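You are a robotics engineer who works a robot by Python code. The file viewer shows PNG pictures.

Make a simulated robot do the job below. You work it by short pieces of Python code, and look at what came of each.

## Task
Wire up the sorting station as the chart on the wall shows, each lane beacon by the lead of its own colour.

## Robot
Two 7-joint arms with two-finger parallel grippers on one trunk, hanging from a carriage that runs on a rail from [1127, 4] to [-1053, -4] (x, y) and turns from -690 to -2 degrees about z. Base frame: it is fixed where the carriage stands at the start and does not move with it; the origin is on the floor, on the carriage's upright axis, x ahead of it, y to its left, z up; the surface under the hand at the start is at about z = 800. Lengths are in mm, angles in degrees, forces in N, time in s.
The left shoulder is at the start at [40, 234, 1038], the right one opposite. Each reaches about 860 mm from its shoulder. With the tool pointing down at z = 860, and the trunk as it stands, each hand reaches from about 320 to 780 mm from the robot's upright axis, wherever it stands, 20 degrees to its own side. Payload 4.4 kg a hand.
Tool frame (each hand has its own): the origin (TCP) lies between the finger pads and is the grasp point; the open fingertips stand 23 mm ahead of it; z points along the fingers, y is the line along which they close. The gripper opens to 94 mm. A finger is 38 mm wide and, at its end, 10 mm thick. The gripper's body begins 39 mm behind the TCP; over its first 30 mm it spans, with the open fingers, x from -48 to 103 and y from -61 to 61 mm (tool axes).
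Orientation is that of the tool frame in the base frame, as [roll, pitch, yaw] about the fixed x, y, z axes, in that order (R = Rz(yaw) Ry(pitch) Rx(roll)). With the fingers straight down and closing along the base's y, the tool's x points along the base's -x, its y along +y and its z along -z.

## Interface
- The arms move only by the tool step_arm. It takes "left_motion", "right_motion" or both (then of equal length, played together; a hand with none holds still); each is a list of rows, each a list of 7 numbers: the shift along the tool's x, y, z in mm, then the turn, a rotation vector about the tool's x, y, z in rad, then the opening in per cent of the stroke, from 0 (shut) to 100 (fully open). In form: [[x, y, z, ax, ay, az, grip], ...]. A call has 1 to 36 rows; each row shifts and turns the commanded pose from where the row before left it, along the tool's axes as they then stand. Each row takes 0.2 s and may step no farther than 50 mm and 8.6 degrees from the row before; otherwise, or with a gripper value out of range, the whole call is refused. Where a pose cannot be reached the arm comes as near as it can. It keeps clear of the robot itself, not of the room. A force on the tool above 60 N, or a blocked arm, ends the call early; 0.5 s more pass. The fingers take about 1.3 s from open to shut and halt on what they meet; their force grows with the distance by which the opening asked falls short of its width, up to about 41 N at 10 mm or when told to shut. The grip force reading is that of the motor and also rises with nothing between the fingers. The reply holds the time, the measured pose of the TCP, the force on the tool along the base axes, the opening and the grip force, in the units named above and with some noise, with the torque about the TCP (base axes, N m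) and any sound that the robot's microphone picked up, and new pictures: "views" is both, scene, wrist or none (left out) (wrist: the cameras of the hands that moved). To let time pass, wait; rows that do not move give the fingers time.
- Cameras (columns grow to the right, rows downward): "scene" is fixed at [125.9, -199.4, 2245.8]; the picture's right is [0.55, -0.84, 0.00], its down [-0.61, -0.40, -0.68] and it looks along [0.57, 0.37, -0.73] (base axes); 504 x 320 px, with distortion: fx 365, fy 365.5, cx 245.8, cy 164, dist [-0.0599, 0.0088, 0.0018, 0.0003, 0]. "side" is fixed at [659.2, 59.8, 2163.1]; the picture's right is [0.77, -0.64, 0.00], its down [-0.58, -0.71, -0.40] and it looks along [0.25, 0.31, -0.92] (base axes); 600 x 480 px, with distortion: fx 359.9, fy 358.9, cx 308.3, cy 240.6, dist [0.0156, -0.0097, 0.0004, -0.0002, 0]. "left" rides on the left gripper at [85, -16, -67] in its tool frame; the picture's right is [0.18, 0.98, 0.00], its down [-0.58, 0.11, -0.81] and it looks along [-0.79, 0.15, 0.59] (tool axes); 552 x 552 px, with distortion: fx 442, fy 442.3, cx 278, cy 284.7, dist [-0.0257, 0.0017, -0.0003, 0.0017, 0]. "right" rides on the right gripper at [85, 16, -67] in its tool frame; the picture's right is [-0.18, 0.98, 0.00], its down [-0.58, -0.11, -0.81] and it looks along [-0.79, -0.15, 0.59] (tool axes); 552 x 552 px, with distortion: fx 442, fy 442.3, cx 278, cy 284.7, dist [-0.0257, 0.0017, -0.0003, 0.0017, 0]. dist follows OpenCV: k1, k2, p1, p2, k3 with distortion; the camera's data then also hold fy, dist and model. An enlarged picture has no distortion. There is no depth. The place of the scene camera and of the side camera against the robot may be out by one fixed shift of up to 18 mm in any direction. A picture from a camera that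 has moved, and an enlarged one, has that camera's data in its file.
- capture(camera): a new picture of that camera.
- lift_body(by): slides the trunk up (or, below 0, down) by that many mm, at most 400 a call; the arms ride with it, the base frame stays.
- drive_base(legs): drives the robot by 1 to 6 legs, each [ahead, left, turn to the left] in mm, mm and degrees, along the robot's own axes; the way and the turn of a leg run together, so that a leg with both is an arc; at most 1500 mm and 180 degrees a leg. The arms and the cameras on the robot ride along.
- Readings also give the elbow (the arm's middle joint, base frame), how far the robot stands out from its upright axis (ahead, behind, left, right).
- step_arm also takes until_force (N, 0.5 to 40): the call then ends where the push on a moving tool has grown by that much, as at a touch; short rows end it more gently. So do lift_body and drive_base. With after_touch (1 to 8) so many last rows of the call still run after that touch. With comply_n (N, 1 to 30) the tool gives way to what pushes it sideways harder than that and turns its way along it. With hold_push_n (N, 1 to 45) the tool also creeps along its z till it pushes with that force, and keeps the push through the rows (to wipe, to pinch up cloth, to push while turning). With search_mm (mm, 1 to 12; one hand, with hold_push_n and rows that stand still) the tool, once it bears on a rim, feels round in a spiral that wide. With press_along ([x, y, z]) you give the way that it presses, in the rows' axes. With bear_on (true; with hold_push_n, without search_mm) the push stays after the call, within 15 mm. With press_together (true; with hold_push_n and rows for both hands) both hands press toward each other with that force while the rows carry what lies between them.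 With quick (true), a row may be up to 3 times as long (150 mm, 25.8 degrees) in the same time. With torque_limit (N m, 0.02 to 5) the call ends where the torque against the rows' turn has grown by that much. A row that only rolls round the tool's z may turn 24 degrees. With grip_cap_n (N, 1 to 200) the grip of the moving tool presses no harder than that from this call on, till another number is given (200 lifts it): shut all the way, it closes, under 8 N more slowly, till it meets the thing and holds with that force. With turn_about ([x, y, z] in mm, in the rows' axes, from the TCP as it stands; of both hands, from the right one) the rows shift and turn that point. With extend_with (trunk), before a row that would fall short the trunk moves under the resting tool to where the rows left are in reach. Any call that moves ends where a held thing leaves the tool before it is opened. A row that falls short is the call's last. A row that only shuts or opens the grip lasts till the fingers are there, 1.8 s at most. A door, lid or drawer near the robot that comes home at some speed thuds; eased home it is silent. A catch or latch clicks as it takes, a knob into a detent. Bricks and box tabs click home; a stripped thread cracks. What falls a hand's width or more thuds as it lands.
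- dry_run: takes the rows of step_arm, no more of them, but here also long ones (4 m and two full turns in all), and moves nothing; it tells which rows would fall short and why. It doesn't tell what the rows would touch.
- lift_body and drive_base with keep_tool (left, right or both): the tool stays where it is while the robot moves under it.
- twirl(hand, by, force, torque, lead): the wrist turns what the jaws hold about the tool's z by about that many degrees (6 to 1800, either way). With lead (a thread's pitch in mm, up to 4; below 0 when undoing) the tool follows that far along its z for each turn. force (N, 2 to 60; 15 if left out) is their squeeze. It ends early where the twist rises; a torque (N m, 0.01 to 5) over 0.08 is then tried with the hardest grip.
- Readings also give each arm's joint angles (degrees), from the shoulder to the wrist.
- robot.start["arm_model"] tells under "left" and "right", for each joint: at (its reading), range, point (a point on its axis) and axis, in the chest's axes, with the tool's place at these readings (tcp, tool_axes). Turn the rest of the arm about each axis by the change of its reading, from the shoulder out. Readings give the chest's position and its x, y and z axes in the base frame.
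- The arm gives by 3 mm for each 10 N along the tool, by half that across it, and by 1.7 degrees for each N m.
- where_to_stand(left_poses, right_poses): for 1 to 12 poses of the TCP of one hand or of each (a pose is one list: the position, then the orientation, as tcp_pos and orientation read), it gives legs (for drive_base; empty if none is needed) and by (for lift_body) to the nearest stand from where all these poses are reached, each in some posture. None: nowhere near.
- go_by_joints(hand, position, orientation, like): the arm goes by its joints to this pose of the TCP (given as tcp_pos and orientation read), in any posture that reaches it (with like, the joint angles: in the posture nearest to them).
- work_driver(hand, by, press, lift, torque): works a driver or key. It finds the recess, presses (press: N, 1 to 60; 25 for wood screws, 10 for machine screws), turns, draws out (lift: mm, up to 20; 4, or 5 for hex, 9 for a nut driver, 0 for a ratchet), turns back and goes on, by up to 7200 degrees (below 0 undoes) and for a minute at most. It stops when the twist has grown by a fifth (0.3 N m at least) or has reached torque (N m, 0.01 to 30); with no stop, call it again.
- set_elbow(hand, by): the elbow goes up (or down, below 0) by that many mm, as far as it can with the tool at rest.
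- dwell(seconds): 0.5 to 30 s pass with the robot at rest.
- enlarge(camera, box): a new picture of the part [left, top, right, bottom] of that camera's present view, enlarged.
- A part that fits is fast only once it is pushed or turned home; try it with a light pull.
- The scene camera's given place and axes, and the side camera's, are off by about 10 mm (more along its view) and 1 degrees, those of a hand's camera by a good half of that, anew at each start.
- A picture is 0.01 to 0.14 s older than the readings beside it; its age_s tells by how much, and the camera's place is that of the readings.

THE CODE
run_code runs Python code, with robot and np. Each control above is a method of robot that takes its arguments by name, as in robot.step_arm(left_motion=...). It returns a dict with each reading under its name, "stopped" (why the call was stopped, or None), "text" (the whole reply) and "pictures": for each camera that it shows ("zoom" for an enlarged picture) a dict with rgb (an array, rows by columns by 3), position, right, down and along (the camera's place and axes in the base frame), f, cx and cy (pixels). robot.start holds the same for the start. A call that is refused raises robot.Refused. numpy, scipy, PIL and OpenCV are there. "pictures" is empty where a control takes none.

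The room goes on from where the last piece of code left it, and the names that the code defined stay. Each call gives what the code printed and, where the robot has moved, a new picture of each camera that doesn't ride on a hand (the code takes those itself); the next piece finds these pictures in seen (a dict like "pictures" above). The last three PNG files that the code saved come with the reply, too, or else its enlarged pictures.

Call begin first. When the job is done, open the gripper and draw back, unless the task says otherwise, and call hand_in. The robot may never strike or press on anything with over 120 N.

Request:
begin()

```text
The code runs in /workdir/runs/start0.
t: 0.0
left_tcp_pos: [416.7, 301.5, 1059.7]
left_orientation: [-179.9, 0.0, 180.0]
left_force: [-0.4, -0.3, -0.8]
left_wrist_torque: [0.0, 0.02, -0.03]
left_width: 94.0
left_grip_force: 0.2
left_joint angles: [96.7, 59.5, -65.6, 116.0, 107.6, -115.2, 61.3]
left_elbow: [247.9, 541.1, 1077.1]
right_tcp_pos: [560.5, -82.6, 1063.6]
right_orientation: [-180.0, 0.0, 179.9]
right_force: [0.4, -0.4, 0.9]
right_wrist_torque: [-0.02, 0.02, -0.03]
right_width: 94.1
right_grip_force: 0.1
right_joint angles: [95.7, 19.3, -67.2, 81.1, 91.7, -115.2, 63.3]
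right_elbow: [400.8, -330.5, 1087.0]
trunk travel left (down, up): [-175.0, 595.0]
robot x, y, heading: [0.5, 0.7, -0.1]
stands out: [612.0, 94.0, 621.0, 412.0]
chest position: [-0.6, -0.3, 1037.5]
chest axes: [[1.0, 0.0, 0.0], [0.0, 1.0, 0.0], [0.0, 0.0, 1.0]]
at 0 s; pictures: scene, side
```

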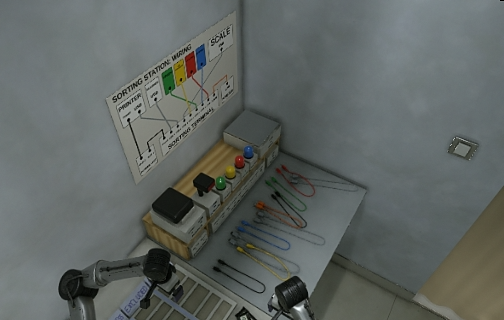

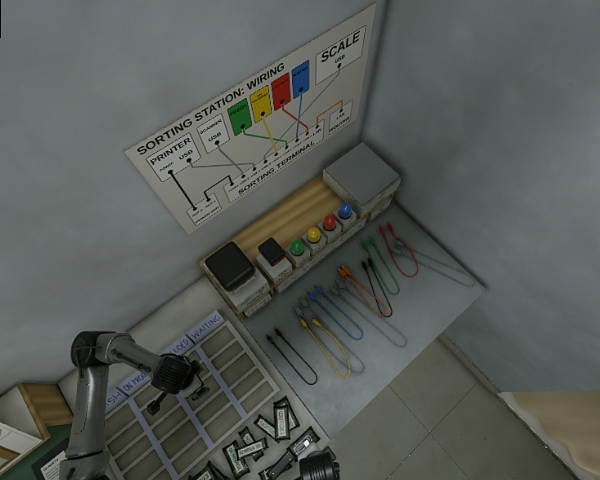

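```python
import numpy as np, cv2
from PIL import Image
print(robot.start.keys())
print(robot.start['arm_model'])
print(robot.start['text'])
def save(p,name):
    Image.fromarray(p['rgb']).save(name)
r=robot.enlarge(camera='side',box=[110,0,390,240]); save(r['pictures']['zoom'],'a.png'); print(r['pictures']['zoom']['rgb'].shape)
print({k:v for k,v in r['pictures']['zoom'].items() if k!='rgb'})
r=robot.enlarge(camera='side',box=[190,130,490,420]); save(r['pictures']['zoom'],'b.png')
r=robot.enlarge(camera='scene',box=[90,0,260,190]); save(r['pictures']['zoom'],'c.png')
```

```text
dict_keys(['stopped', 'text', 't', 'left_tcp_pos', 'left_orientation', 'left_force', 'left_wrist_torque', 'left_width', 'left_grip_force', 'left_joint angles', 'left_elbow', 'right_tcp_pos', 'right_orientation', 'right_force', 'right_wrist_torque', 'right_width', 'right_grip_force', 'right_joint angles', 'right_elbow', 'trunk travel left (down, up)', 'robot x, y, heading', 'stands out', 'chest position', 'chest axes', 'pictures', 'arm_model'])
{'left': {'at': [96.66, 59.46, -65.57, 116.03, 107.59, -115.17, 61.3], 'range': [[-66.0, 170.0], [-23.0, 147.0], [-147.0, 147.0], [2.0, 144.0], [-164.0, 164.0], [-115.0, 115.0], [-172.0, 172.0]], 'point': [[40.0, 161.4, 0.0], [40.0, 234.4, 0.0], [96.7, 331.1, 6.6], [251.9, 542.4, 37.8], [321.4, 477.6, 90.6], [417.8, 302.0, 184.7], [417.7, 302.0, 129.7]], 'axis': [[0.0, -1.0, 0.0], [-0.116, 0.0, 0.9932], [-0.5047, -0.8613, -0.0589], [0.4594, -0.2101, -0.863], [-0.4353, 0.7936, -0.425], [-0.8768, -0.4808, 0.0004], [0.0005, -0.0001, 1.0]], 'slides': [False, False, False, False, False, False, False], 'tcp': [417.7, 302.0, 22.7], 'tool_axes': [[-1.0, -0.0005, 0.0005], [-0.0005, 1.0, 0.0001], [-0.0005, 0.0001, -1.0]]}, 'right': {'at': [95.66, 19.33, -67.2, 81.13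, 91.73, -115.17, 63.28], 'range': [[-66.0, 170.0], [-23.0, 147.0], [-147.0, 147.0], [2.0, 144.0], [-164.0, 164.0], [-115.0, 115.0], [-172.0, 172.0]], 'point': [[40.0, -161.4, 0.0], [40.0, -234.3, 0.0], [145.5, -271.5, 10.5], [400.0, -331.1, 47.9], [470.1, -261.3, 93.0], [560.2, -82.4, 187.1], [560.2, -82.4, 132.1]], 'axis': [[0.0, -1.0, 0.0], [0.0987, 0.0, -0.9951], [0.939, -0.331, 0.0931], [-0.2186, -0.3657, 0.9047], [0.407, 0.8085, 0.4251], [0.8931, -0.4499, 0.0006], [0.0005, -0.0003, -1.0]], 'slides': [False, False, False, False, False, False, False], 'tcp': [560.2, -82.4, 25.1], 'tool_axes': [[-1.0, 0.0002, -0.0005], [0.0002, 1.0, -0.0003], [0.0005, -0.0003, -1.0]]}}
t: 0.0
left_tcp_pos: [416.7, 301.5, 1059.7]
left_orientation: [-179.9, 0.0, 180.0]
left_force: [-0.4, -0.3, -0.8]
left_wrist_torque: [0.0, 0.02, -0.03]
left_width: 94.0
left_grip_force: 0.2
left_joint angles: [96.7, 59.5, -65.6, 116.0, 107.6, -115.2, 61.3]
left_elbow: [247.9, 541.1, 1077.1]
right_tcp_pos: [560.5, -82.6, 1063.6]
right_orientation: [-180.0, 0.0, 179.9]
right_force: [0.4, -0.4, 0.9]
right_wrist_torque: [-0.02, 0.02, -0.03]
right_width: 94.1
right_grip_force: 0.1
right_joint angles: [95.7, 19.3, -67.2, 81.1, 91.7, -115.2, 63.3]
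right_elbow: [400.8, -330.5, 1087.0]
trunk travel left (down, up): [-175.0, 595.0]
robot x, y, heading: [0.5, 0.7, -0.1]
stands out: [612.0, 94.0, 621.0, 412.0]
chest position: [-0.6, -0.3, 1037.5]
chest axes: [[1.0, 0.0, 0.0], [0.0, 1.0, 0.0], [0.0, 0.0, 1.0]]
(479, 600, 3)
{'position': array([ 659.2,   59.8, 2163.1]), 'right': array([ 0.7719, -0.6357,  0.    ]), 'down': array([-0.5838, -0.7089, -0.3957]), 'along': array([ 0.2515,  0.3054, -0.9184]), 'f': 718.8, 'cx': 415.6, 'cy': 479.7, 'age_s': 0.064}
at 0 s; pictures: a.png, b.png, c.png
```

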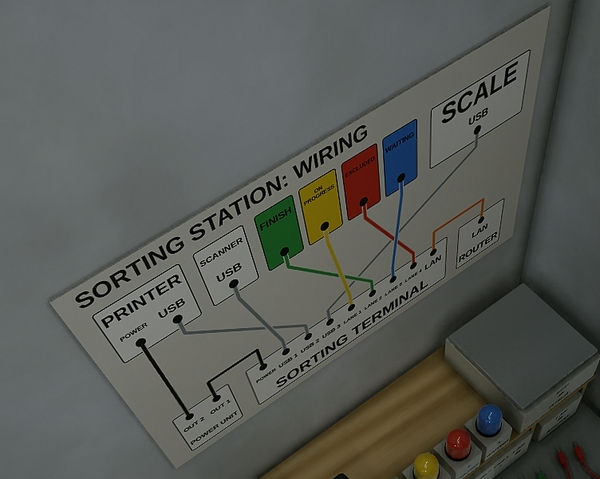

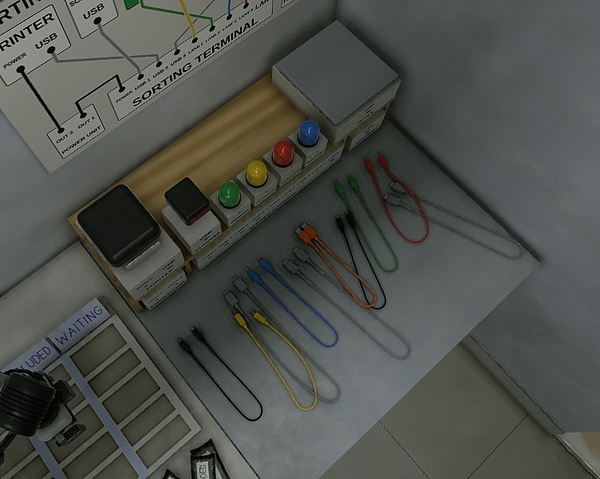

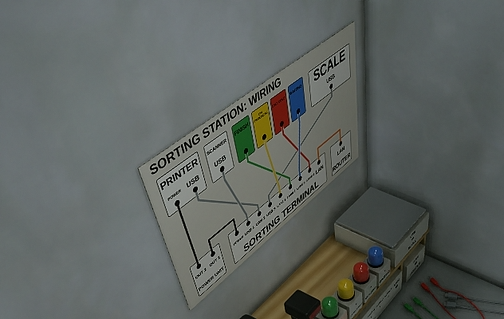

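```python
r=robot.enlarge(camera='side',box=[130,110,280,230]); save(r['pictures']['zoom'],'a.png')
r=robot.enlarge(camera='side',box=[230,60,360,180]); save(r['pictures']['zoom'],'b.png')
r=robot.enlarge(camera='side',box=[250,220,430,400]); save(r['pictures']['zoom'],'c.png')
```

```text
at 0 s; pictures: a.png, b.png, c.png
```

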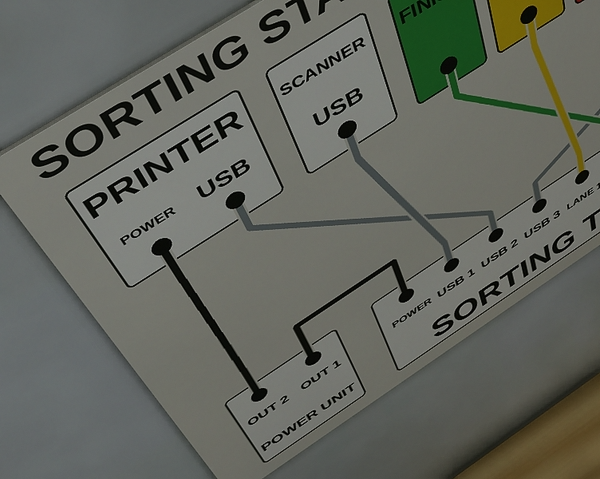

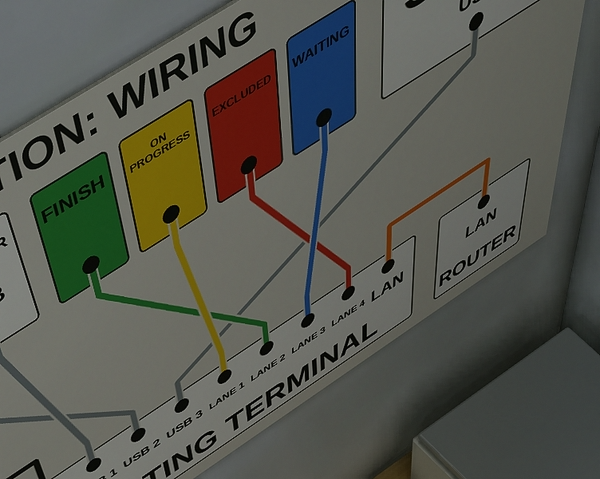

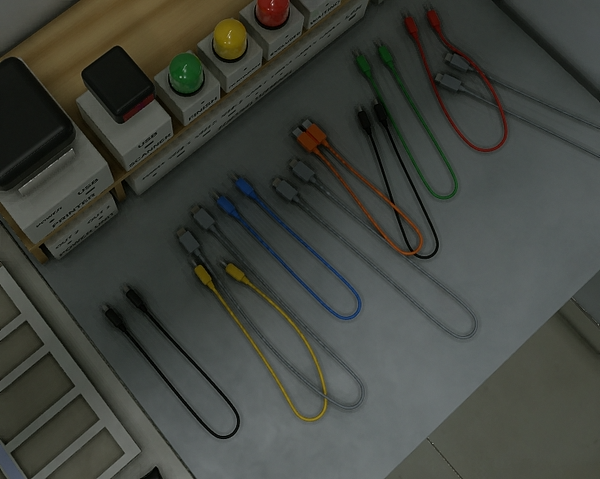

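```python
from scipy.spatial.transform import Rotation as Rot
S=robot.start['pictures']
print({k:v for k,v in S['side'].items() if k!='rgb'})
def ray(p,u,v):
    f=p['f']; fy=p.get('fy',f)
    if p.get('dist') is not None and np.any(p.get('dist')):
        K=np.array([[f,0,p['cx']],[0,fy,p['cy']],[0,0,1.]])
        x,y=cv2.undistortPoints(np.array([[[u,v]]],float),K,np.array(p['dist'],float))[0,0]
    else:
        x=(u-p['cx'])/f; y=(v-p['cy'])/fy
    d=np.array(p['along'])+x*np.array(p['right'])+y*np.array(p['down'])
    return np.array(p['position'],float), d/np.linalg.norm(d)
def onplane(p,u,v,val,ax=2):
    o,d=ray(p,u,v); return o+d*(val-o[ax])/d[ax]
def tri(obs):
    A=np.zeros((3,3));b=np.zeros(3); rs=[]
    for p,u,v in obs:
        o,d=ray(p,u,v); M=np.eye(3)-np.outer(d,d); A+=M; b+=M@o; rs.append((o,M))
    X=np.linalg.solve(A,b)
    return X,[round(float(np.linalg.norm(M@(X-o))),1) for o,M in rs]
def proj(p,X):
    X=np.atleast_2d(np.array(X,float))-np.array(p['position'])
    C=np.stack([X@np.array(p['right']),X@np.array(p['down']),X@np.array(p['along'])],1)
    f=p['f']; fy=p.get('fy',f)
    K=np.array([[f,0,p['cx']],[0,fy,p['cy']],[0,0,1.]])
    d=np.array(p['dist'],float) if p.get('dist') is not None else np.zeros(5)
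    return cv2.projectPoints(C,np.zeros(3),np.zeros(3),K,d)[0][:,0]
np.set_printoptions(precision=1,suppress=True,linewidth=160)
for n,a,b in [('green',(221,183),(297,247)),('blue',(249,151),(345,210)),('tablecorner',(366,189),(487,288)),('scale back',(246,110),(362,141)),('scale fr',(281,123),(401,176)),('chart tr',(237,10),(376,3)),('chart bl',(137,184),(191,233)),('black loop',(264,291),(314,383)),('chart tl',(106,98),(124,151))]:
    print(n,tri([(S['scene'],*a),(S['side'],*b)]))
for n,uv in [('black plug',(270,338)),('red plug',(381,228)),('table front left',(333,436)),('table back left',(240,320))]:
    print(n,onplane(S['side'],*uv,800))
```

```text
{'position': array([ 659.2,   59.8, 2163.1]), 'right': array([ 0.7719, -0.6357,  0.    ]), 'down': array([-0.5838, -0.7089, -0.3957]), 'along': array([ 0.2515,  0.3054, -0.9184]), 'f': 359.9, 'cx': 308.3, 'cy': 240.6, 'fy': 358.9, 'dist': array([ 0.0156, -0.0097,  0.0004, -0.0002,  0.    ]), 'model': 'radial', 'age_s': 0.064}
green (array([ 920.2,  443. , 1042.1]), [4.6, 4.6])
blue (array([1128.3,  435.5, 1068.1]), [3.3, 3.3])
tablecorner (array([1410.4,  -75.8,  849.6]), [3.6, 3.6])
scale back (array([1379.2,  617.3, 1060.1]), [2.2, 2.2])
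scale fr (array([1369. ,  406. , 1078.6]), [1.6, 1.6])
chart tr (array([1316.7,  616.5, 1610. ]), [5.6, 5.6])
chart bl (array([ 670.5,  665.2, 1134.8]), [8.9, 8.9])
black loop (array([698.2,  82.1, 818.7]), [4.2, 4.2])
chart tl (array([ 659.2,  663.7, 1560.6]), [8.6, 8.6])
black plug [674.2 300.2 800. ]
red plug [1304.   364.1  800. ]
table front left [644.6 -87.4 800. ]
table back left [627.1 424.7 800. ]
at 0 s; pictures: none, as the robot has not moved
```

```python
import time
ST={'r':robot.start}
GR={'left':100.,'right':100.}
def upd(r):
    if 'left_tcp_pos' in r: ST['r']=r
    return r
def RM(rpy): return Rot.from_euler('xyz',rpy,degrees=True).as_matrix()
def RPY(R): return Rot.from_matrix(R).as_euler('xyz',degrees=True)
def pose(h):
    r=ST['r']; return np.array(r[h+'_tcp_pos'],float),RM(r[h+'_orientation'])
def rows_to(p0,R0,p1,R1,g,step=40,astep=7,n=None):
    p1=np.array(p1,float)
    rv=Rot.from_matrix(R0.T@R1).as_rotvec()
    if n is None: n=int(max(1,np.ceil(np.linalg.norm(p1-p0)/step),np.ceil(np.degrees(np.linalg.norm(rv))/astep)))
    rows=[];R=R0.copy()
    for i in range(n):
        d=R.T@((p1-p0)/n)
        rows.append([*map(float,d),*map(float,rv/n),float(g)])
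        R=R@Rot.from_rotvec(rv/n).as_matrix()
    return rows
def brief(r,h=None):
    for k in ([h] if h else ['left','right']):
        print(k,'p',np.array(r[k+'_tcp_pos']),'o',np.array(r[k+'_orientation']),'F',np.array(r[k+'_force']),'w',r[k+'_width'],'gf',r[k+'_grip_force'],'elb',np.array(r[k+'_elbow']),'q',np.round(r[k+'_joint angles']).astype(int))
    if r['stopped']: print('STOPPED',r['stopped'])
r=robot.capture(camera='left'); print(r.keys()); save(r['pictures']['left'],'a.png')
r=robot.capture(camera='right'); save(r['pictures']['right'],'b.png')
print({k:v for k,v in r['pictures']['right'].items() if k!='rgb'})
print(r['text'])
```

```text
dict_keys(['stopped', 'text', 'taken', 'pictures'])
{'position': array([ 474.5,  -66. , 1128.7]), 'right': array([0.2, 1. , 0. ]), 'down': array([ 0.6, -0.1,  0.8]), 'along': array([ 0.8, -0.1, -0.6]), 'f': 442.0, 'cx': 278.0, 'cy': 284.7, 'fy': 442.3, 'dist': array([-0.,  0., -0.,  0.,  0.]), 'model': 'radial', 'age_s': 0.031}
taken
at 0 s; pictures: a.png, b.png
```

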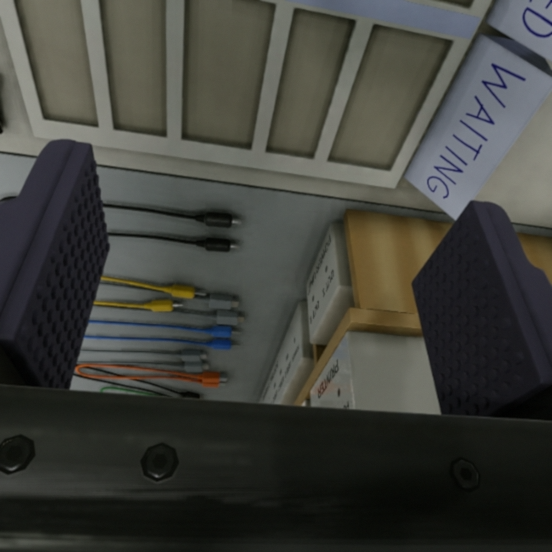

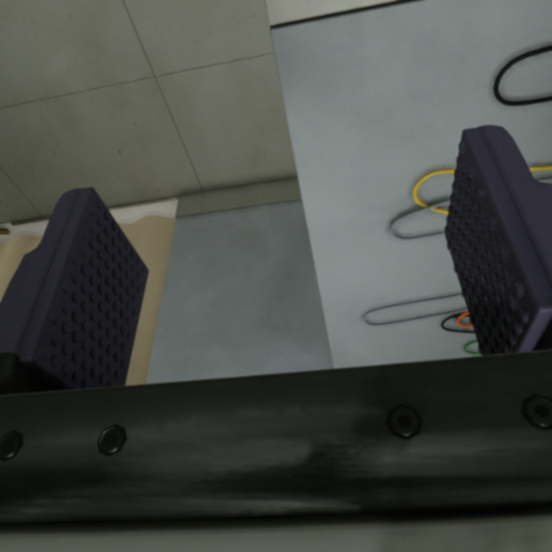

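```python
r=upd(robot.lift_body(by=330)); brief(r); print(r['text'])
def cap(h):
    return robot.capture(camera=h)['pictures'][h]
def saveflip(p,name): Image.fromarray(p['rgb'][::-1,::-1]).save(name)
a=cap('left'); b=cap('right')
Image.fromarray(np.hstack([a['rgb'][::-1,::-1],b['rgb'][::-1,::-1]])).save('a.png')
```

```text
left p [ 417.5  301.8 1389.9] o [-179.9   -0.1  180. ] F [0.  0.1 0.5] w 94.0 gf 0.1 elb [ 250.8  543.1 1404.9] q [  97   60  -66  116  108 -115   61]
right p [ 559.2  -82.9 1392.7] o [-180.     0.   179.9] F [ 0.7 -0.5 -0.1] w 94.1 gf 0.1 elb [ 398.3 -334.8 1414.7] q [  96   19  -67   81   92 -115   63]
t: 5.2
left_tcp_pos: [417.5, 301.8, 1389.9]
left_orientation: [-179.9, -0.1, 180.0]
left_force: [0.0, 0.1, 0.5]
left_wrist_torque: [0.01, 0.03, 0.03]
left_width: 94.0
left_grip_force: 0.1
left_joint angles: [96.7, 59.5, -65.8, 116.1, 107.6, -115.0, 61.3]
left_elbow: [250.8, 543.1, 1404.9]
right_tcp_pos: [559.2, -82.9, 1392.7]
right_orientation: [-180.0, 0.0, 179.9]
right_force: [0.7, -0.5, -0.1]
right_wrist_torque: [0.0, -0.03, -0.01]
right_width: 94.1
right_grip_force: 0.1
right_joint angles: [95.6, 19.4, -67.2, 81.3, 91.7, -115.1, 63.4]
right_elbow: [398.3, -334.8, 1414.7]
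trunk travel left (down, up): [-505.0, 265.0]
robot x, y, heading: [0.5, 0.7, -0.1]
stands out: [612.0, 94.0, 621.0, 412.0]
chest position: [0.5, -0.7, 1367.7]
chest axes: [[1.0, 0.0, -0.0001], [0.0, 1.0, 0.0], [0.0001, 0.0, 1.0]]
at 5 s; pictures: scene, side, a.png
```

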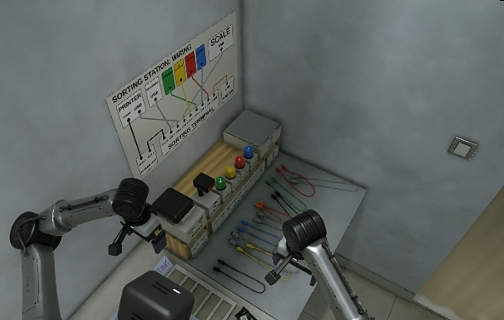

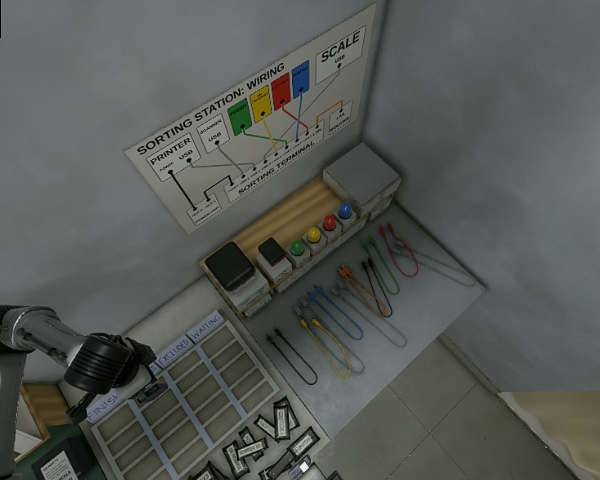

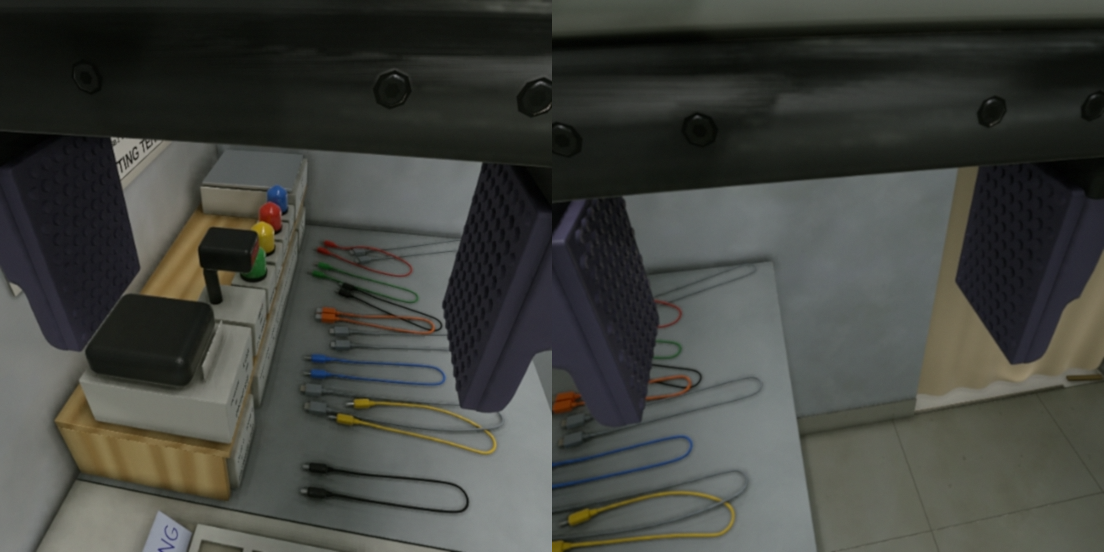

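```python
def mv(h,p=None,R=None,g=None,step=40,astep=7,settle=0,**kw):
    p0,R0=pose(h)
    if p is None: p=p0
    if R is None: R=R0
    if g is not None: GR[h]=g
    rows=rows_to(p0,R0,p,R,GR[h],step,astep)
    rows+=[[0,0,0,0,0,0,GR[h]]]*settle
    r=None
    for i in range(0,len(rows),36):
        r=upd(robot.step_arm(**{h+'_motion':rows[i:i+36]},**kw))
        if r['stopped']: print('STOP',h,r['stopped']); break
    return r
p,R=pose('left'); r=mv('left',[470,170,1330]); 
r=mv('right',[470,-170,1330]); brief(r); print(r['stands out'])
r=upd(robot.drive_base(legs=[[0,0,-45]])); brief(r); print(r['robot x, y, heading'],r['stands out'])
a=cap('left'); b=cap('right')
Image.fromarray(np.hstack([a['rgb'][::-1,::-1],b['rgb'][::-1,::-1]])).save('a.png')
```

```text
left p [ 469.9  169.3 1330.9] o [-179.9    0.   180. ] F [ 0.  -0.4 -0.3] w 94.0 gf 0.0 elb [ 333.9  459.  1423.7] q [ 101   42  -83  110  103 -100   70]
right p [ 471.  -168.9 1330. ] o [ 180.     0.3 -180. ] F [0.2 0.6 0.1] w 94.1 gf 0.1 elb [ 334.4 -460.8 1420.5] q [ 100   42  -81  110  102 -101   71]
[520.0, 94.0, 529.0, 529.0]
left p [ 451.7 -213.7 1331.1] o [-180.     0.   134.7] F [0.3 0.1 0. ] w 94.0 gf 0.1 elb [ 561.6   83.7 1425.9] q [ 101   42  -83  110  103 -100   70]
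right p [ 211.2 -453.7 1330.9] o [180.    0.  134.6] F [ 0.4 -0.5  0.3] w 94.1 gf 0.1 elb [ -86.9 -560.8 1424.9] q [ 100   41  -81  110  102 -101   71]
[2.4, 0.3, -45.6] [520.0, 94.0, 529.0, 529.0]
at 10 s; pictures: scene, side, a.png
```

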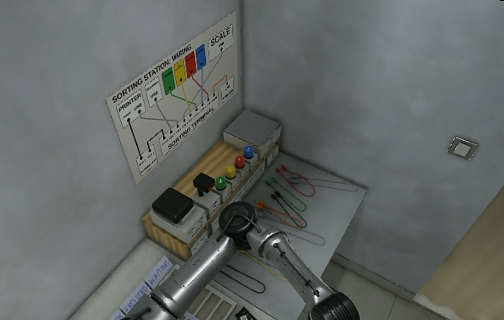

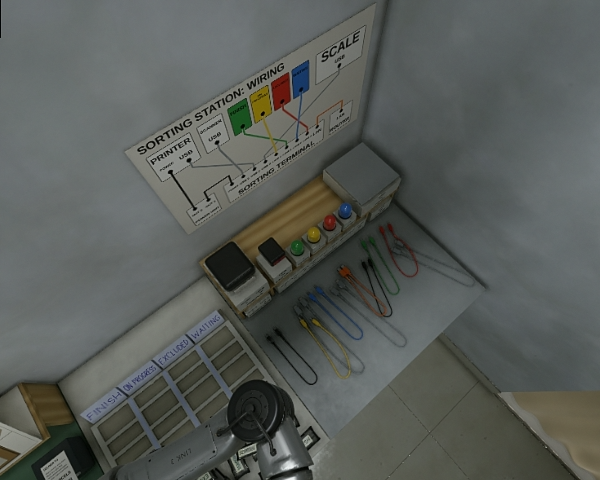

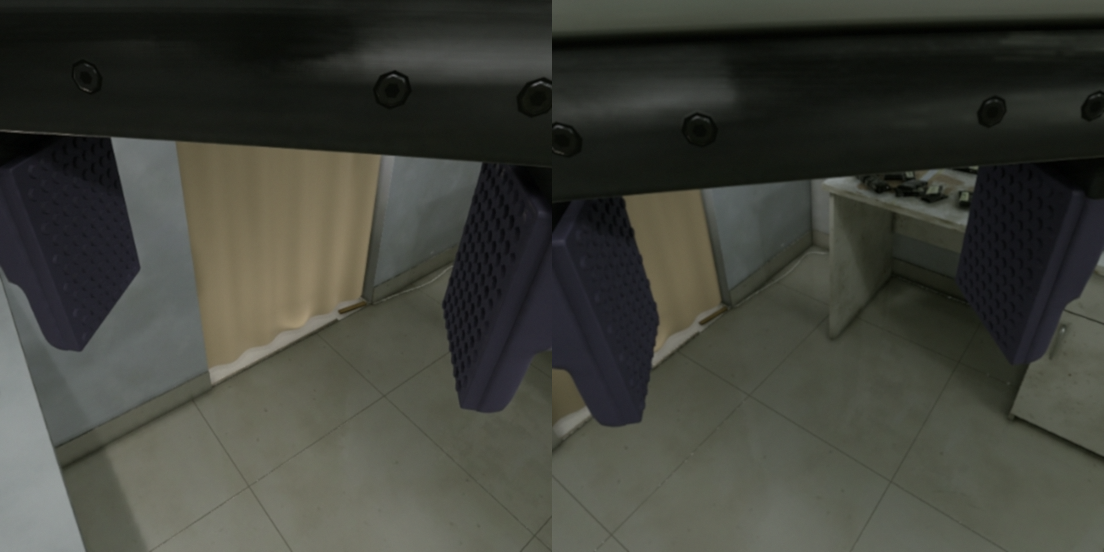

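```python
def drive_to(x=None,dturn=0,**kw):
    X,Y,H=ST['r']['robot x, y, heading']; H=np.radians(H)
    dx=0 if x is None else x-X
    dy=dx*8/2180
    r=upd(robot.drive_base(legs=[[float(dx*np.cos(H)+dy*np.sin(H)),float(-dx*np.sin(H)+dy*np.cos(H)),float(dturn)]],**kw))
    print(r['robot x, y, heading'],r['stopped']); return r
drive_to(550)
drive_to(None,-80)
a=cap('left'); b=cap('right')
Image.fromarray(np.hstack([a['rgb'][::-1,::-1],b['rgb'][::-1,::-1]])).save('a.png')
```

```text
[549.7, 2.3, -45.5] None
[547.7, 2.2, -125.5] None
at 17 s; pictures: scene, side, a.png
```

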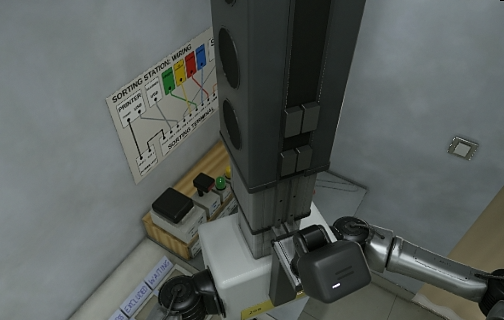

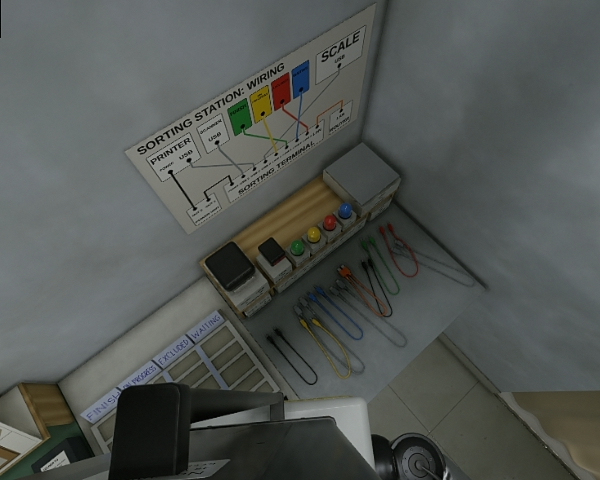

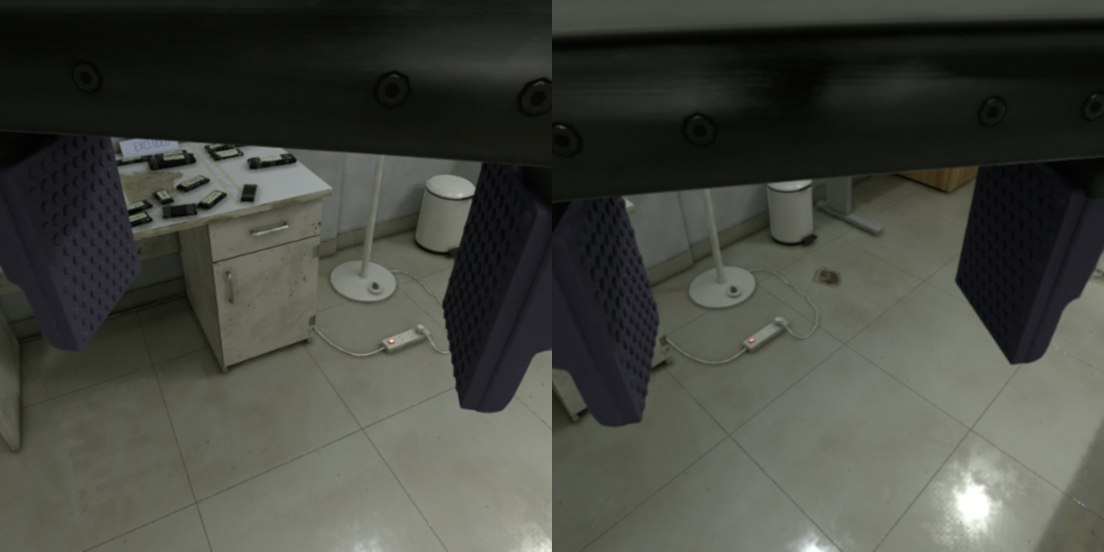

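```python
r=upd(robot.set_elbow(hand='right',by=200)); brief(r,'right'); print(r['text'])
c=np.array(r['chest position']); print(np.linalg.norm((np.array(r['right_elbow'])-c)[:2]))
```

```text
right p [ 138.  -285.1 1329.7] o [-180.     0.    54.6] F [-0.1  0.5  0.3] w 94.1 gf 0.1 elb [  77.7   10.5 1621.3] q [ 142   27 -140  110  131  -63   52]
t: 19.2
left_tcp_pos: [414.6, -480.6, 1329.9]
left_orientation: [180.0, 0.0, 54.8]
left_force: [-0.2, 0.3, -0.5]
left_wrist_torque: [0.02, 0.0, -0.03]
left_width: 94.0
left_grip_force: 0.0
left_joint angles: [100.8, 41.6, -82.9, 110.3, 102.8, -100.5, 70.4]
left_elbow: [729.4, -533.9, 1425.2]
right_tcp_pos: [138.0, -285.1, 1329.7]
right_orientation: [-180.0, 0.0, 54.6]
right_force: [-0.1, 0.5, 0.3]
right_wrist_torque: [-0.04, -0.01, -0.01]
right_width: 94.1
right_grip_force: 0.1
right_joint angles: [142.5, 27.4, -139.8, 110.2, 130.9, -62.7, 51.7]
right_elbow: [77.7, 10.5, 1621.3]
trunk travel left (down, up): [-503.0, 267.0]
robot x, y, heading: [547.6, 2.2, -125.4]
stands out: [526.0, 94.0, 529.0, 468.0]
chest position: [547.4, 2.1, 1367.3]
chest axes: [[-0.5785, -0.8157, 0.0], [0.8157, -0.5785, 0.0], [0.0, 0.0, 1.0]]
469.77510576870714
at 19 s; pictures: scene, side
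```

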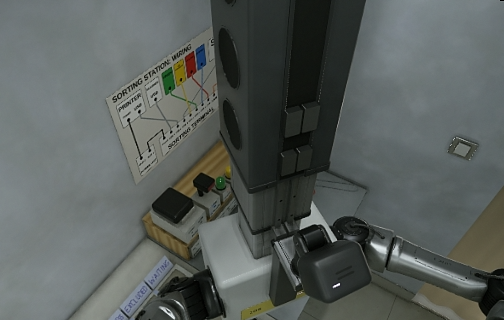

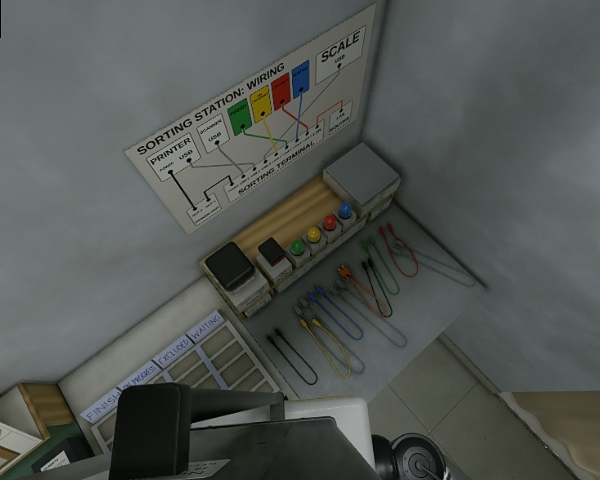

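```python
drive_to(None,-70)
r=drive_to(None,-270-ST['r']['robot x, y, heading'][2] if ST['r']['robot x, y, heading'][2]<0 else 90-ST['r']['robot x, y, heading'][2])
brief(r)
a=cap('left'); b=cap('right')
Image.fromarray(np.hstack([a['rgb'][::-1,::-1],b['rgb'][::-1,::-1]])).save('a.png')
```

```text
[547.5, 1.1, 165.0] None
[550.7, 2.2, 89.8] None
left p [ 379.9  472.7 1330.8] o [180.   -0.1 -90.3] F [-0.6 -0.2 -0.6] w 94.0 gf 0.0 elb [  88.   334.9 1424.9] q [ 101   42  -83  110  103 -100   70]
right p [ 718.3  471.7 1330.7] o [-180.     0.   -90.2] F [0.2 0.8 0.2] w 94.1 gf 0.1 elb [ 937.3  269.2 1622.4] q [ 142   28 -140  110  131  -63   52]
at 26 s; pictures: scene, side, a.png
```

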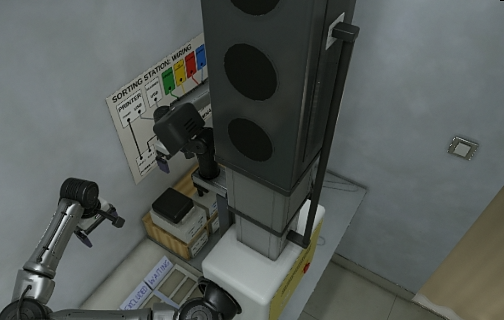

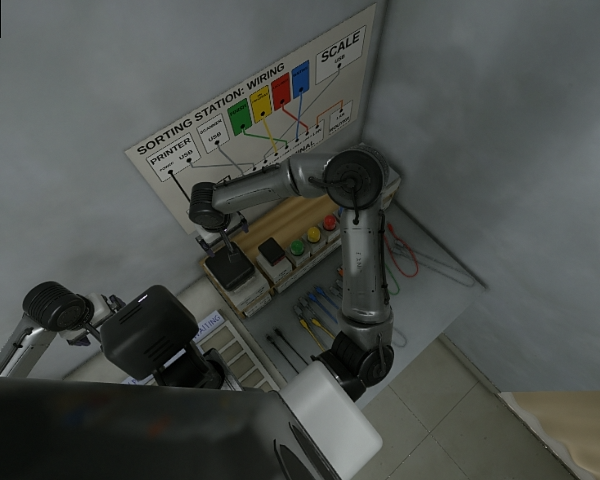

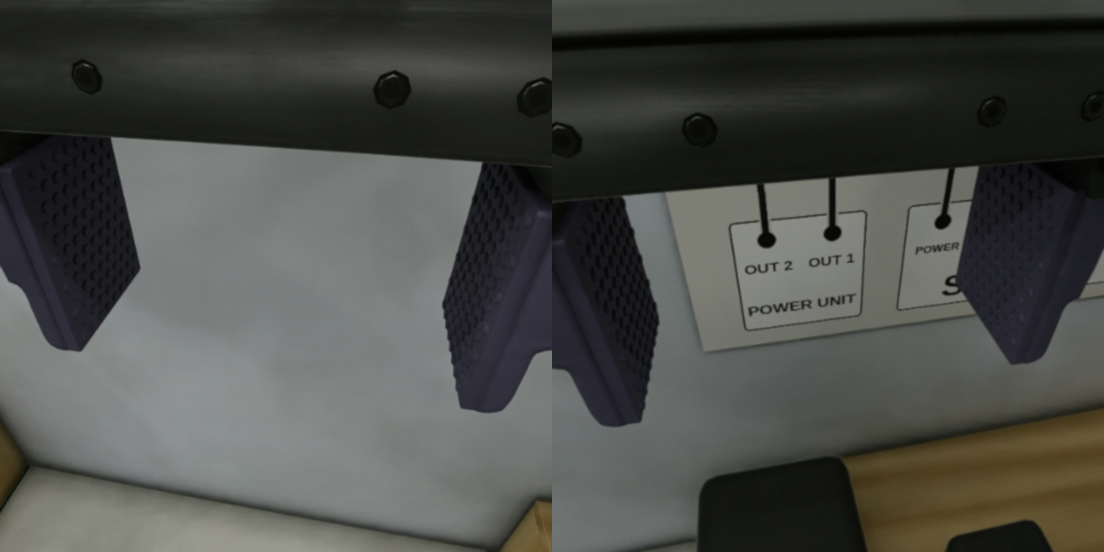

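```python
R0=RM([180,0,-90])
def Rt(tilt=0,yaw=0,roll=0):
    return Rot.from_euler('z',yaw,degrees=True).as_matrix()@Rot.from_euler('y',roll,degrees=True).as_matrix()@Rot.from_euler('x',tilt,degrees=True).as_matrix()@R0
drive_to(800)
def dry(h,targets):
    p0,Ra=pose(h); rows=[]
    for p,R in targets:
        rows+=rows_to(p0,Ra,p,R,GR[h],n=3); p0,Ra=np.array(p,float),R
    r=robot.dry_run(**{h+'_motion':rows}); print(r['text']); return r
dry('right',[([950,330,1230],Rt(0)),([950,250,1100],Rt(10)),([950,200,950],Rt(20)),([950,280,850],Rt(0))])
dry('left',[([720,330,1230],Rt(0)),([720,250,1100],Rt(10)),([720,200,950],Rt(20)),([720,280,850],Rt(0))])
```

```text
[797.6, 1.3, 89.7] None
right hand would fall short: row 4, 5, 6, 7, 8, 9, 10 (row 4: joint 4 at its end (1 is at the shoulder); short by 22.0 mm and 2.0 degrees; another posture of the arm reaches the last pose; with extend_with the robot looks for a place from which the rows are in reach)
left hand would fall short: row 5, 6, 7, 8, 9 (row 5: joint 4 at its end (1 is at the shoulder); short by 14.0 mm and 1.0 degrees; another posture of the arm reaches the last pose; with extend_with the robot looks for a place from which the rows are in reach)
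at 28 s; pictures: scene, side
```

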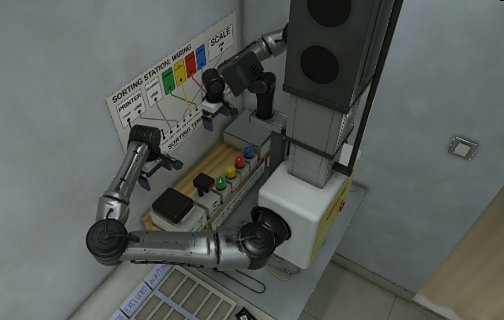

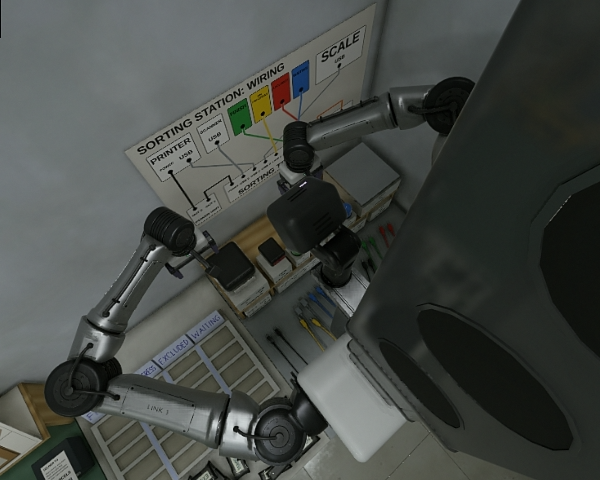

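```python
r=upd(robot.lift_body(by=110)); brief(r)
dry('right',[([1000,400,1250],Rt(0)),([1000,300,1100],Rt(0)),([950,230,980],Rt(10)),([950,200,950],Rt(20)),([950,280,850],Rt(0))])
dry('left',[([630,400,1250],Rt(0)),([630,300,1100],Rt(0)),([720,200,950],Rt(20)),([720,280,850],Rt(0))])
```

```text
left p [ 628.6  472.5 1441.1] o [180.   -0.1 -90.3] F [-0.6 -0.4 -0.4] w 94.0 gf 0.1 elb [ 337.5  338.1 1534.5] q [ 101   42  -83  110  103 -101   70]
right p [ 967.5  472.5 1440.5] o [-180.     0.   -90.3] F [-0.7  0.9 -0.3] w 94.1 gf 0.1 elb [1188.6  267.  1731. ] q [ 143   28 -140  110  131  -63   52]
every row is in reach
every row is in reach
at 30 s; pictures: scene, side
```

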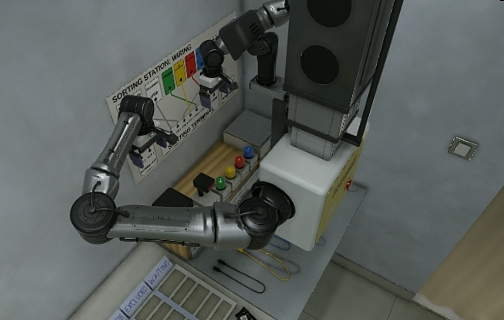

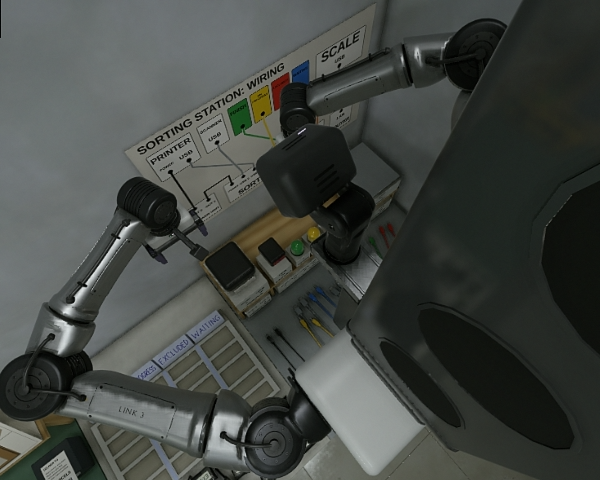

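```python
mv('right',[1000,400,1250],Rt(0)); r=mv('right',[1000,260,1080],Rt(10))
mv('left',[630,400,1250],Rt(0)); r=mv('left',[740,260,1080],Rt(10),settle=2); brief(r)
a=cap('left'); b=cap('right')
Image.fromarray(np.hstack([a['rgb'][::-1,::-1],b['rgb'][::-1,::-1]])).save('a.png')
```

```text
left p [ 743.4  259.6 1080.2] o [180.   10.1 -89.9] F [0.4 0.7 0.6] w 94.0 gf 0.1 elb [ 439.2  343.2 1285.8] q [  59   24 -111  131   38  -90  114]
right p [ 999.2  259.1 1081.1] o [-180.    10.   -90.2] F [ 0.2 -0.9 -0.7] w 94.1 gf 0.0 elb [1296.5  283.3 1367.1] q [  70   49 -126  140   30  -74  107]
at 37 s; pictures: scene, side, a.png
```

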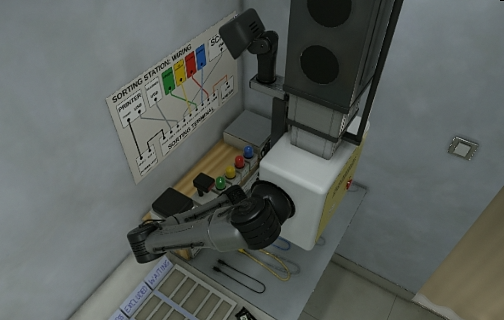

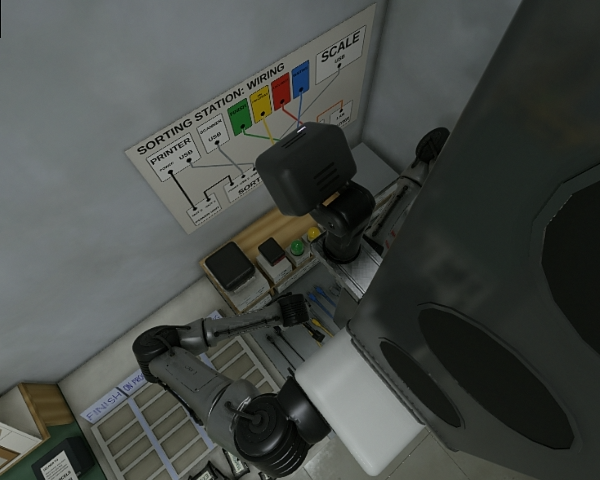

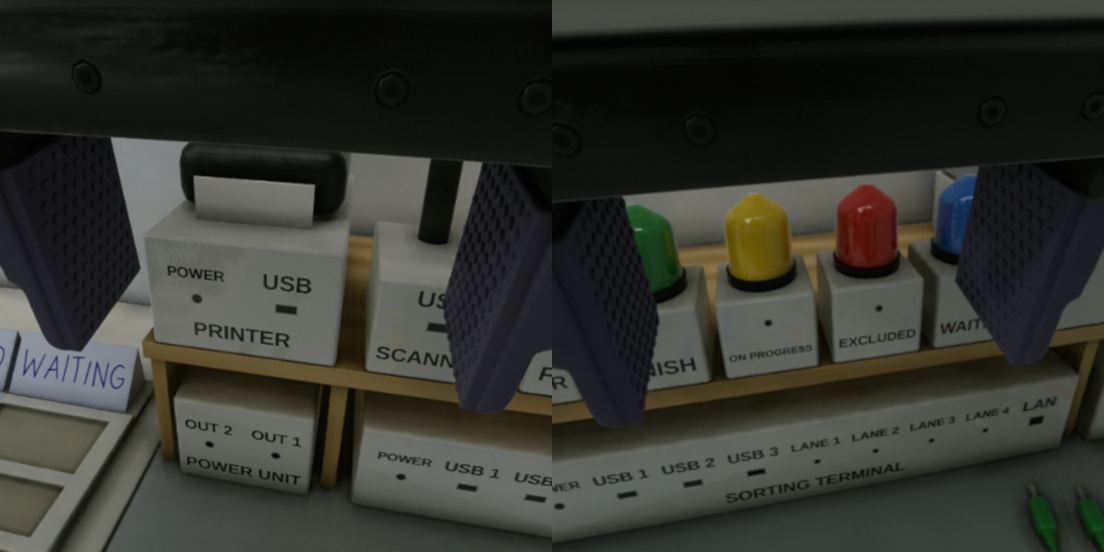

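```python
np.set_printoptions(precision=2,suppress=True,linewidth=160)
for i in range(5):
    t=time.time(); p=cap('right'); print(p['position'],p['along']*100,p['right']*100,round(time.time()-t,2))
for i in range(5):
    t=time.time(); r=upd(robot.dwell(seconds=0.5)); print(r['right_tcp_pos'],r['right_orientation'],r['right_joint angles'],r['chest position'],r['robot x, y, heading'],round(time.time()-t,2))
p=cap('right'); print(p['position'],p['along']*100,p['right']*100)
z=robot.enlarge(camera='right',box=[0,40,276,200])['pictures']['zoom']; saveflip(z,'a.png'); print(z['rgb'].shape,{k:v for k,v in z.items() if k!='rgb'})
```

```text
[ 980.9  163.3 1132.5] [ 15.35  88.29 -44.38] [-98.21  18.62   3.08] 1.64
[ 980.9  163.3 1132.5] [ 15.35  88.29 -44.38] [-98.21  18.62   3.08] 1.22
[ 980.9  163.3 1132.5] [ 15.35  88.29 -44.38] [-98.21  18.62   3.08] 1.16
[ 980.9  163.3 1132.5] [ 15.35  88.29 -44.38] [-98.21  18.62   3.08] 1.16
[ 980.9  163.3 1132.5] [ 15.35  88.29 -44.38] [-98.21  18.62   3.08] 1.14
[999.6, 258.8, 1081.0] [-180.0, 10.0, -90.2] [70.0, 48.6, -126.1, 139.6, 29.8, -74.1, 107.3] [796.7, 1.8, 1477.7] [795.8, 5.5, 89.7] 0.36
[999.6, 258.8, 1081.0] [-180.0, 10.0, -90.2] [70.0, 48.6, -126.1, 139.6, 29.8, -74.1, 107.3] [796.7, 1.8, 1477.7] [795.8, 5.5, 89.7] 0.38
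[999.6, 258.8, 1081.0] [-180.0, 10.0, -90.2] [70.0, 48.6, -126.1, 139.6, 29.8, -74.1, 107.3] [796.7, 1.8, 1477.7] [795.8, 5.5, 89.7] 0.37
[999.6, 258.8, 1081.0] [-180.0, 10.0, -90.2] [70.0, 48.6, -126.1, 139.6, 29.8, -74.1, 107.3] [796.7, 1.8, 1477.7] [795.8, 5.5, 89.7] 0.43
[999.6, 258.8, 1081.0] [-180.0, 10.0, -90.2] [70.0, 48.6, -126.1, 139.6, 29.8, -74.1, 107.3] [796.7, 1.8, 1477.7] [795.8, 5.5, 89.7] 0.45
[ 981.3  163.  1132.4] [ 15.37  88.27 -44.4 ] [-98.2   18.63   3.05]
(552, 552, 3) {'position': array([ 981.3,  163. , 1132.4]), 'right': array([-0.98,  0.19,  0.03]), 'down': array([0.11, 0.43, 0.9 ]), 'along': array([ 0.15,  0.88, -0.44]), 'f': 865.0, 'cx': 555.9, 'cy': 574.1, 'age_s': 0.021}
at 40 s; pictures: scene, side, a.png
```

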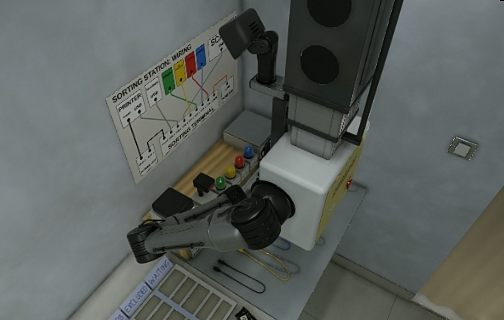

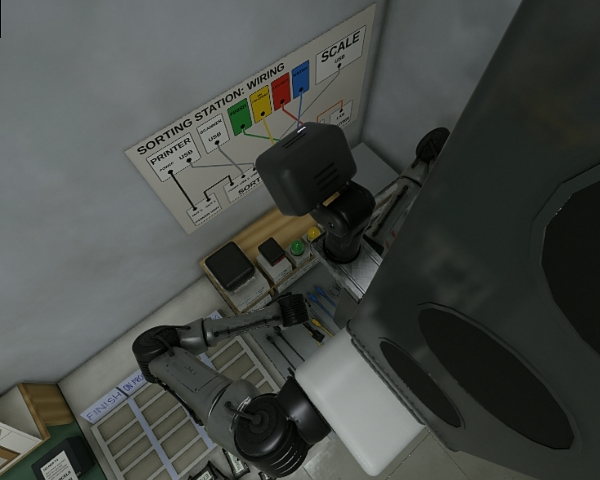

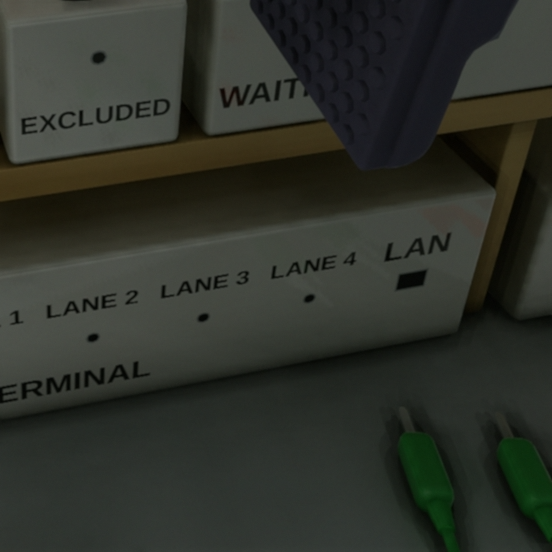

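```python
VIEWS=[]
def snap(h,store=True):
    p=cap(h); p=dict(p); p['hand']=h; p['tcp']=pose(h)
    if store: VIEWS.append(p)
    return p
def zoom(h,box):
    p=dict(robot.enlarge(camera=h,box=[int(round(b)) for b in box])['pictures']['zoom']); p['hand']=h; p['tcp']=pose(h); return p
def gam(im,g=0.7):
    return (255*(im/255.)**g).astype(np.uint8)
def show(ps,name,cols=None,g=0.7):
    ims=[gam(p['rgb'][::-1,::-1] if isinstance(p,dict) else p,g) for p in ps]
    cols=cols or min(len(ims),3)
    while len(ims)%cols: ims.append(np.zeros_like(ims[0]))
    Image.fromarray(np.vstack([np.hstack(ims[i:i+cols]) for i in range(0,len(ims),cols)])).save(name)
snap('left'); snap('right')
r=mv('right',[1060,260,1060],Rt(10,-35),settle=2); brief(r,'right'); snap('right')
r=mv('right',[1100,260,1040],Rt(-10,-50),settle=2); brief(r,'right'); snap('right')
r=mv('left',[800,260,1020],Rt(-25,0),settle=2); brief(r,'left'); snap('left')
r=mv('right',[1050,260,1020],Rt(-25,0),settle=2); brief(r,'right'); snap('right')
show(VIEWS[2:6],'a.png',2)
```

```text
right p [1060.1  260.2 1061.2] o [ 179.9   10.  -124.9] F [-0.7  0.1  1.1] w 94.1 gf 0.1 elb [1338.5  227.3 1366.3] q [  63   59 -120  136   30  -74  129]
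right p [1095.   262.  1039.3] o [ 179.9  -10.1 -140.1] F [0.2 0.1 0.3] w 94.1 gf 0.1 elb [1366.3  185.3 1393.2] q [  66   68 -120  126   56  -52  118]
left p [ 803.4  257.8 1019.3] o [-179.7  -25.1  -90.5] F [ 0.3  0.1 -0.7] w 94.0 gf 0.0 elb [ 489.5  335.6 1252.1] q [  53   16 -103  103   75  -77   90]
right p [1055.2  258.8 1022. ] o [-179.6  -25.1  -90.2] F [-0.1 -0.1  0.2] w 94.1 gf 0.1 elb [1306.2  271.1 1367.5] q [  68   51 -123  117   77  -63   68]
at 48 s; hardest press of base, trunk or arm so far: 42 N; pictures: scene, side, a.png
```

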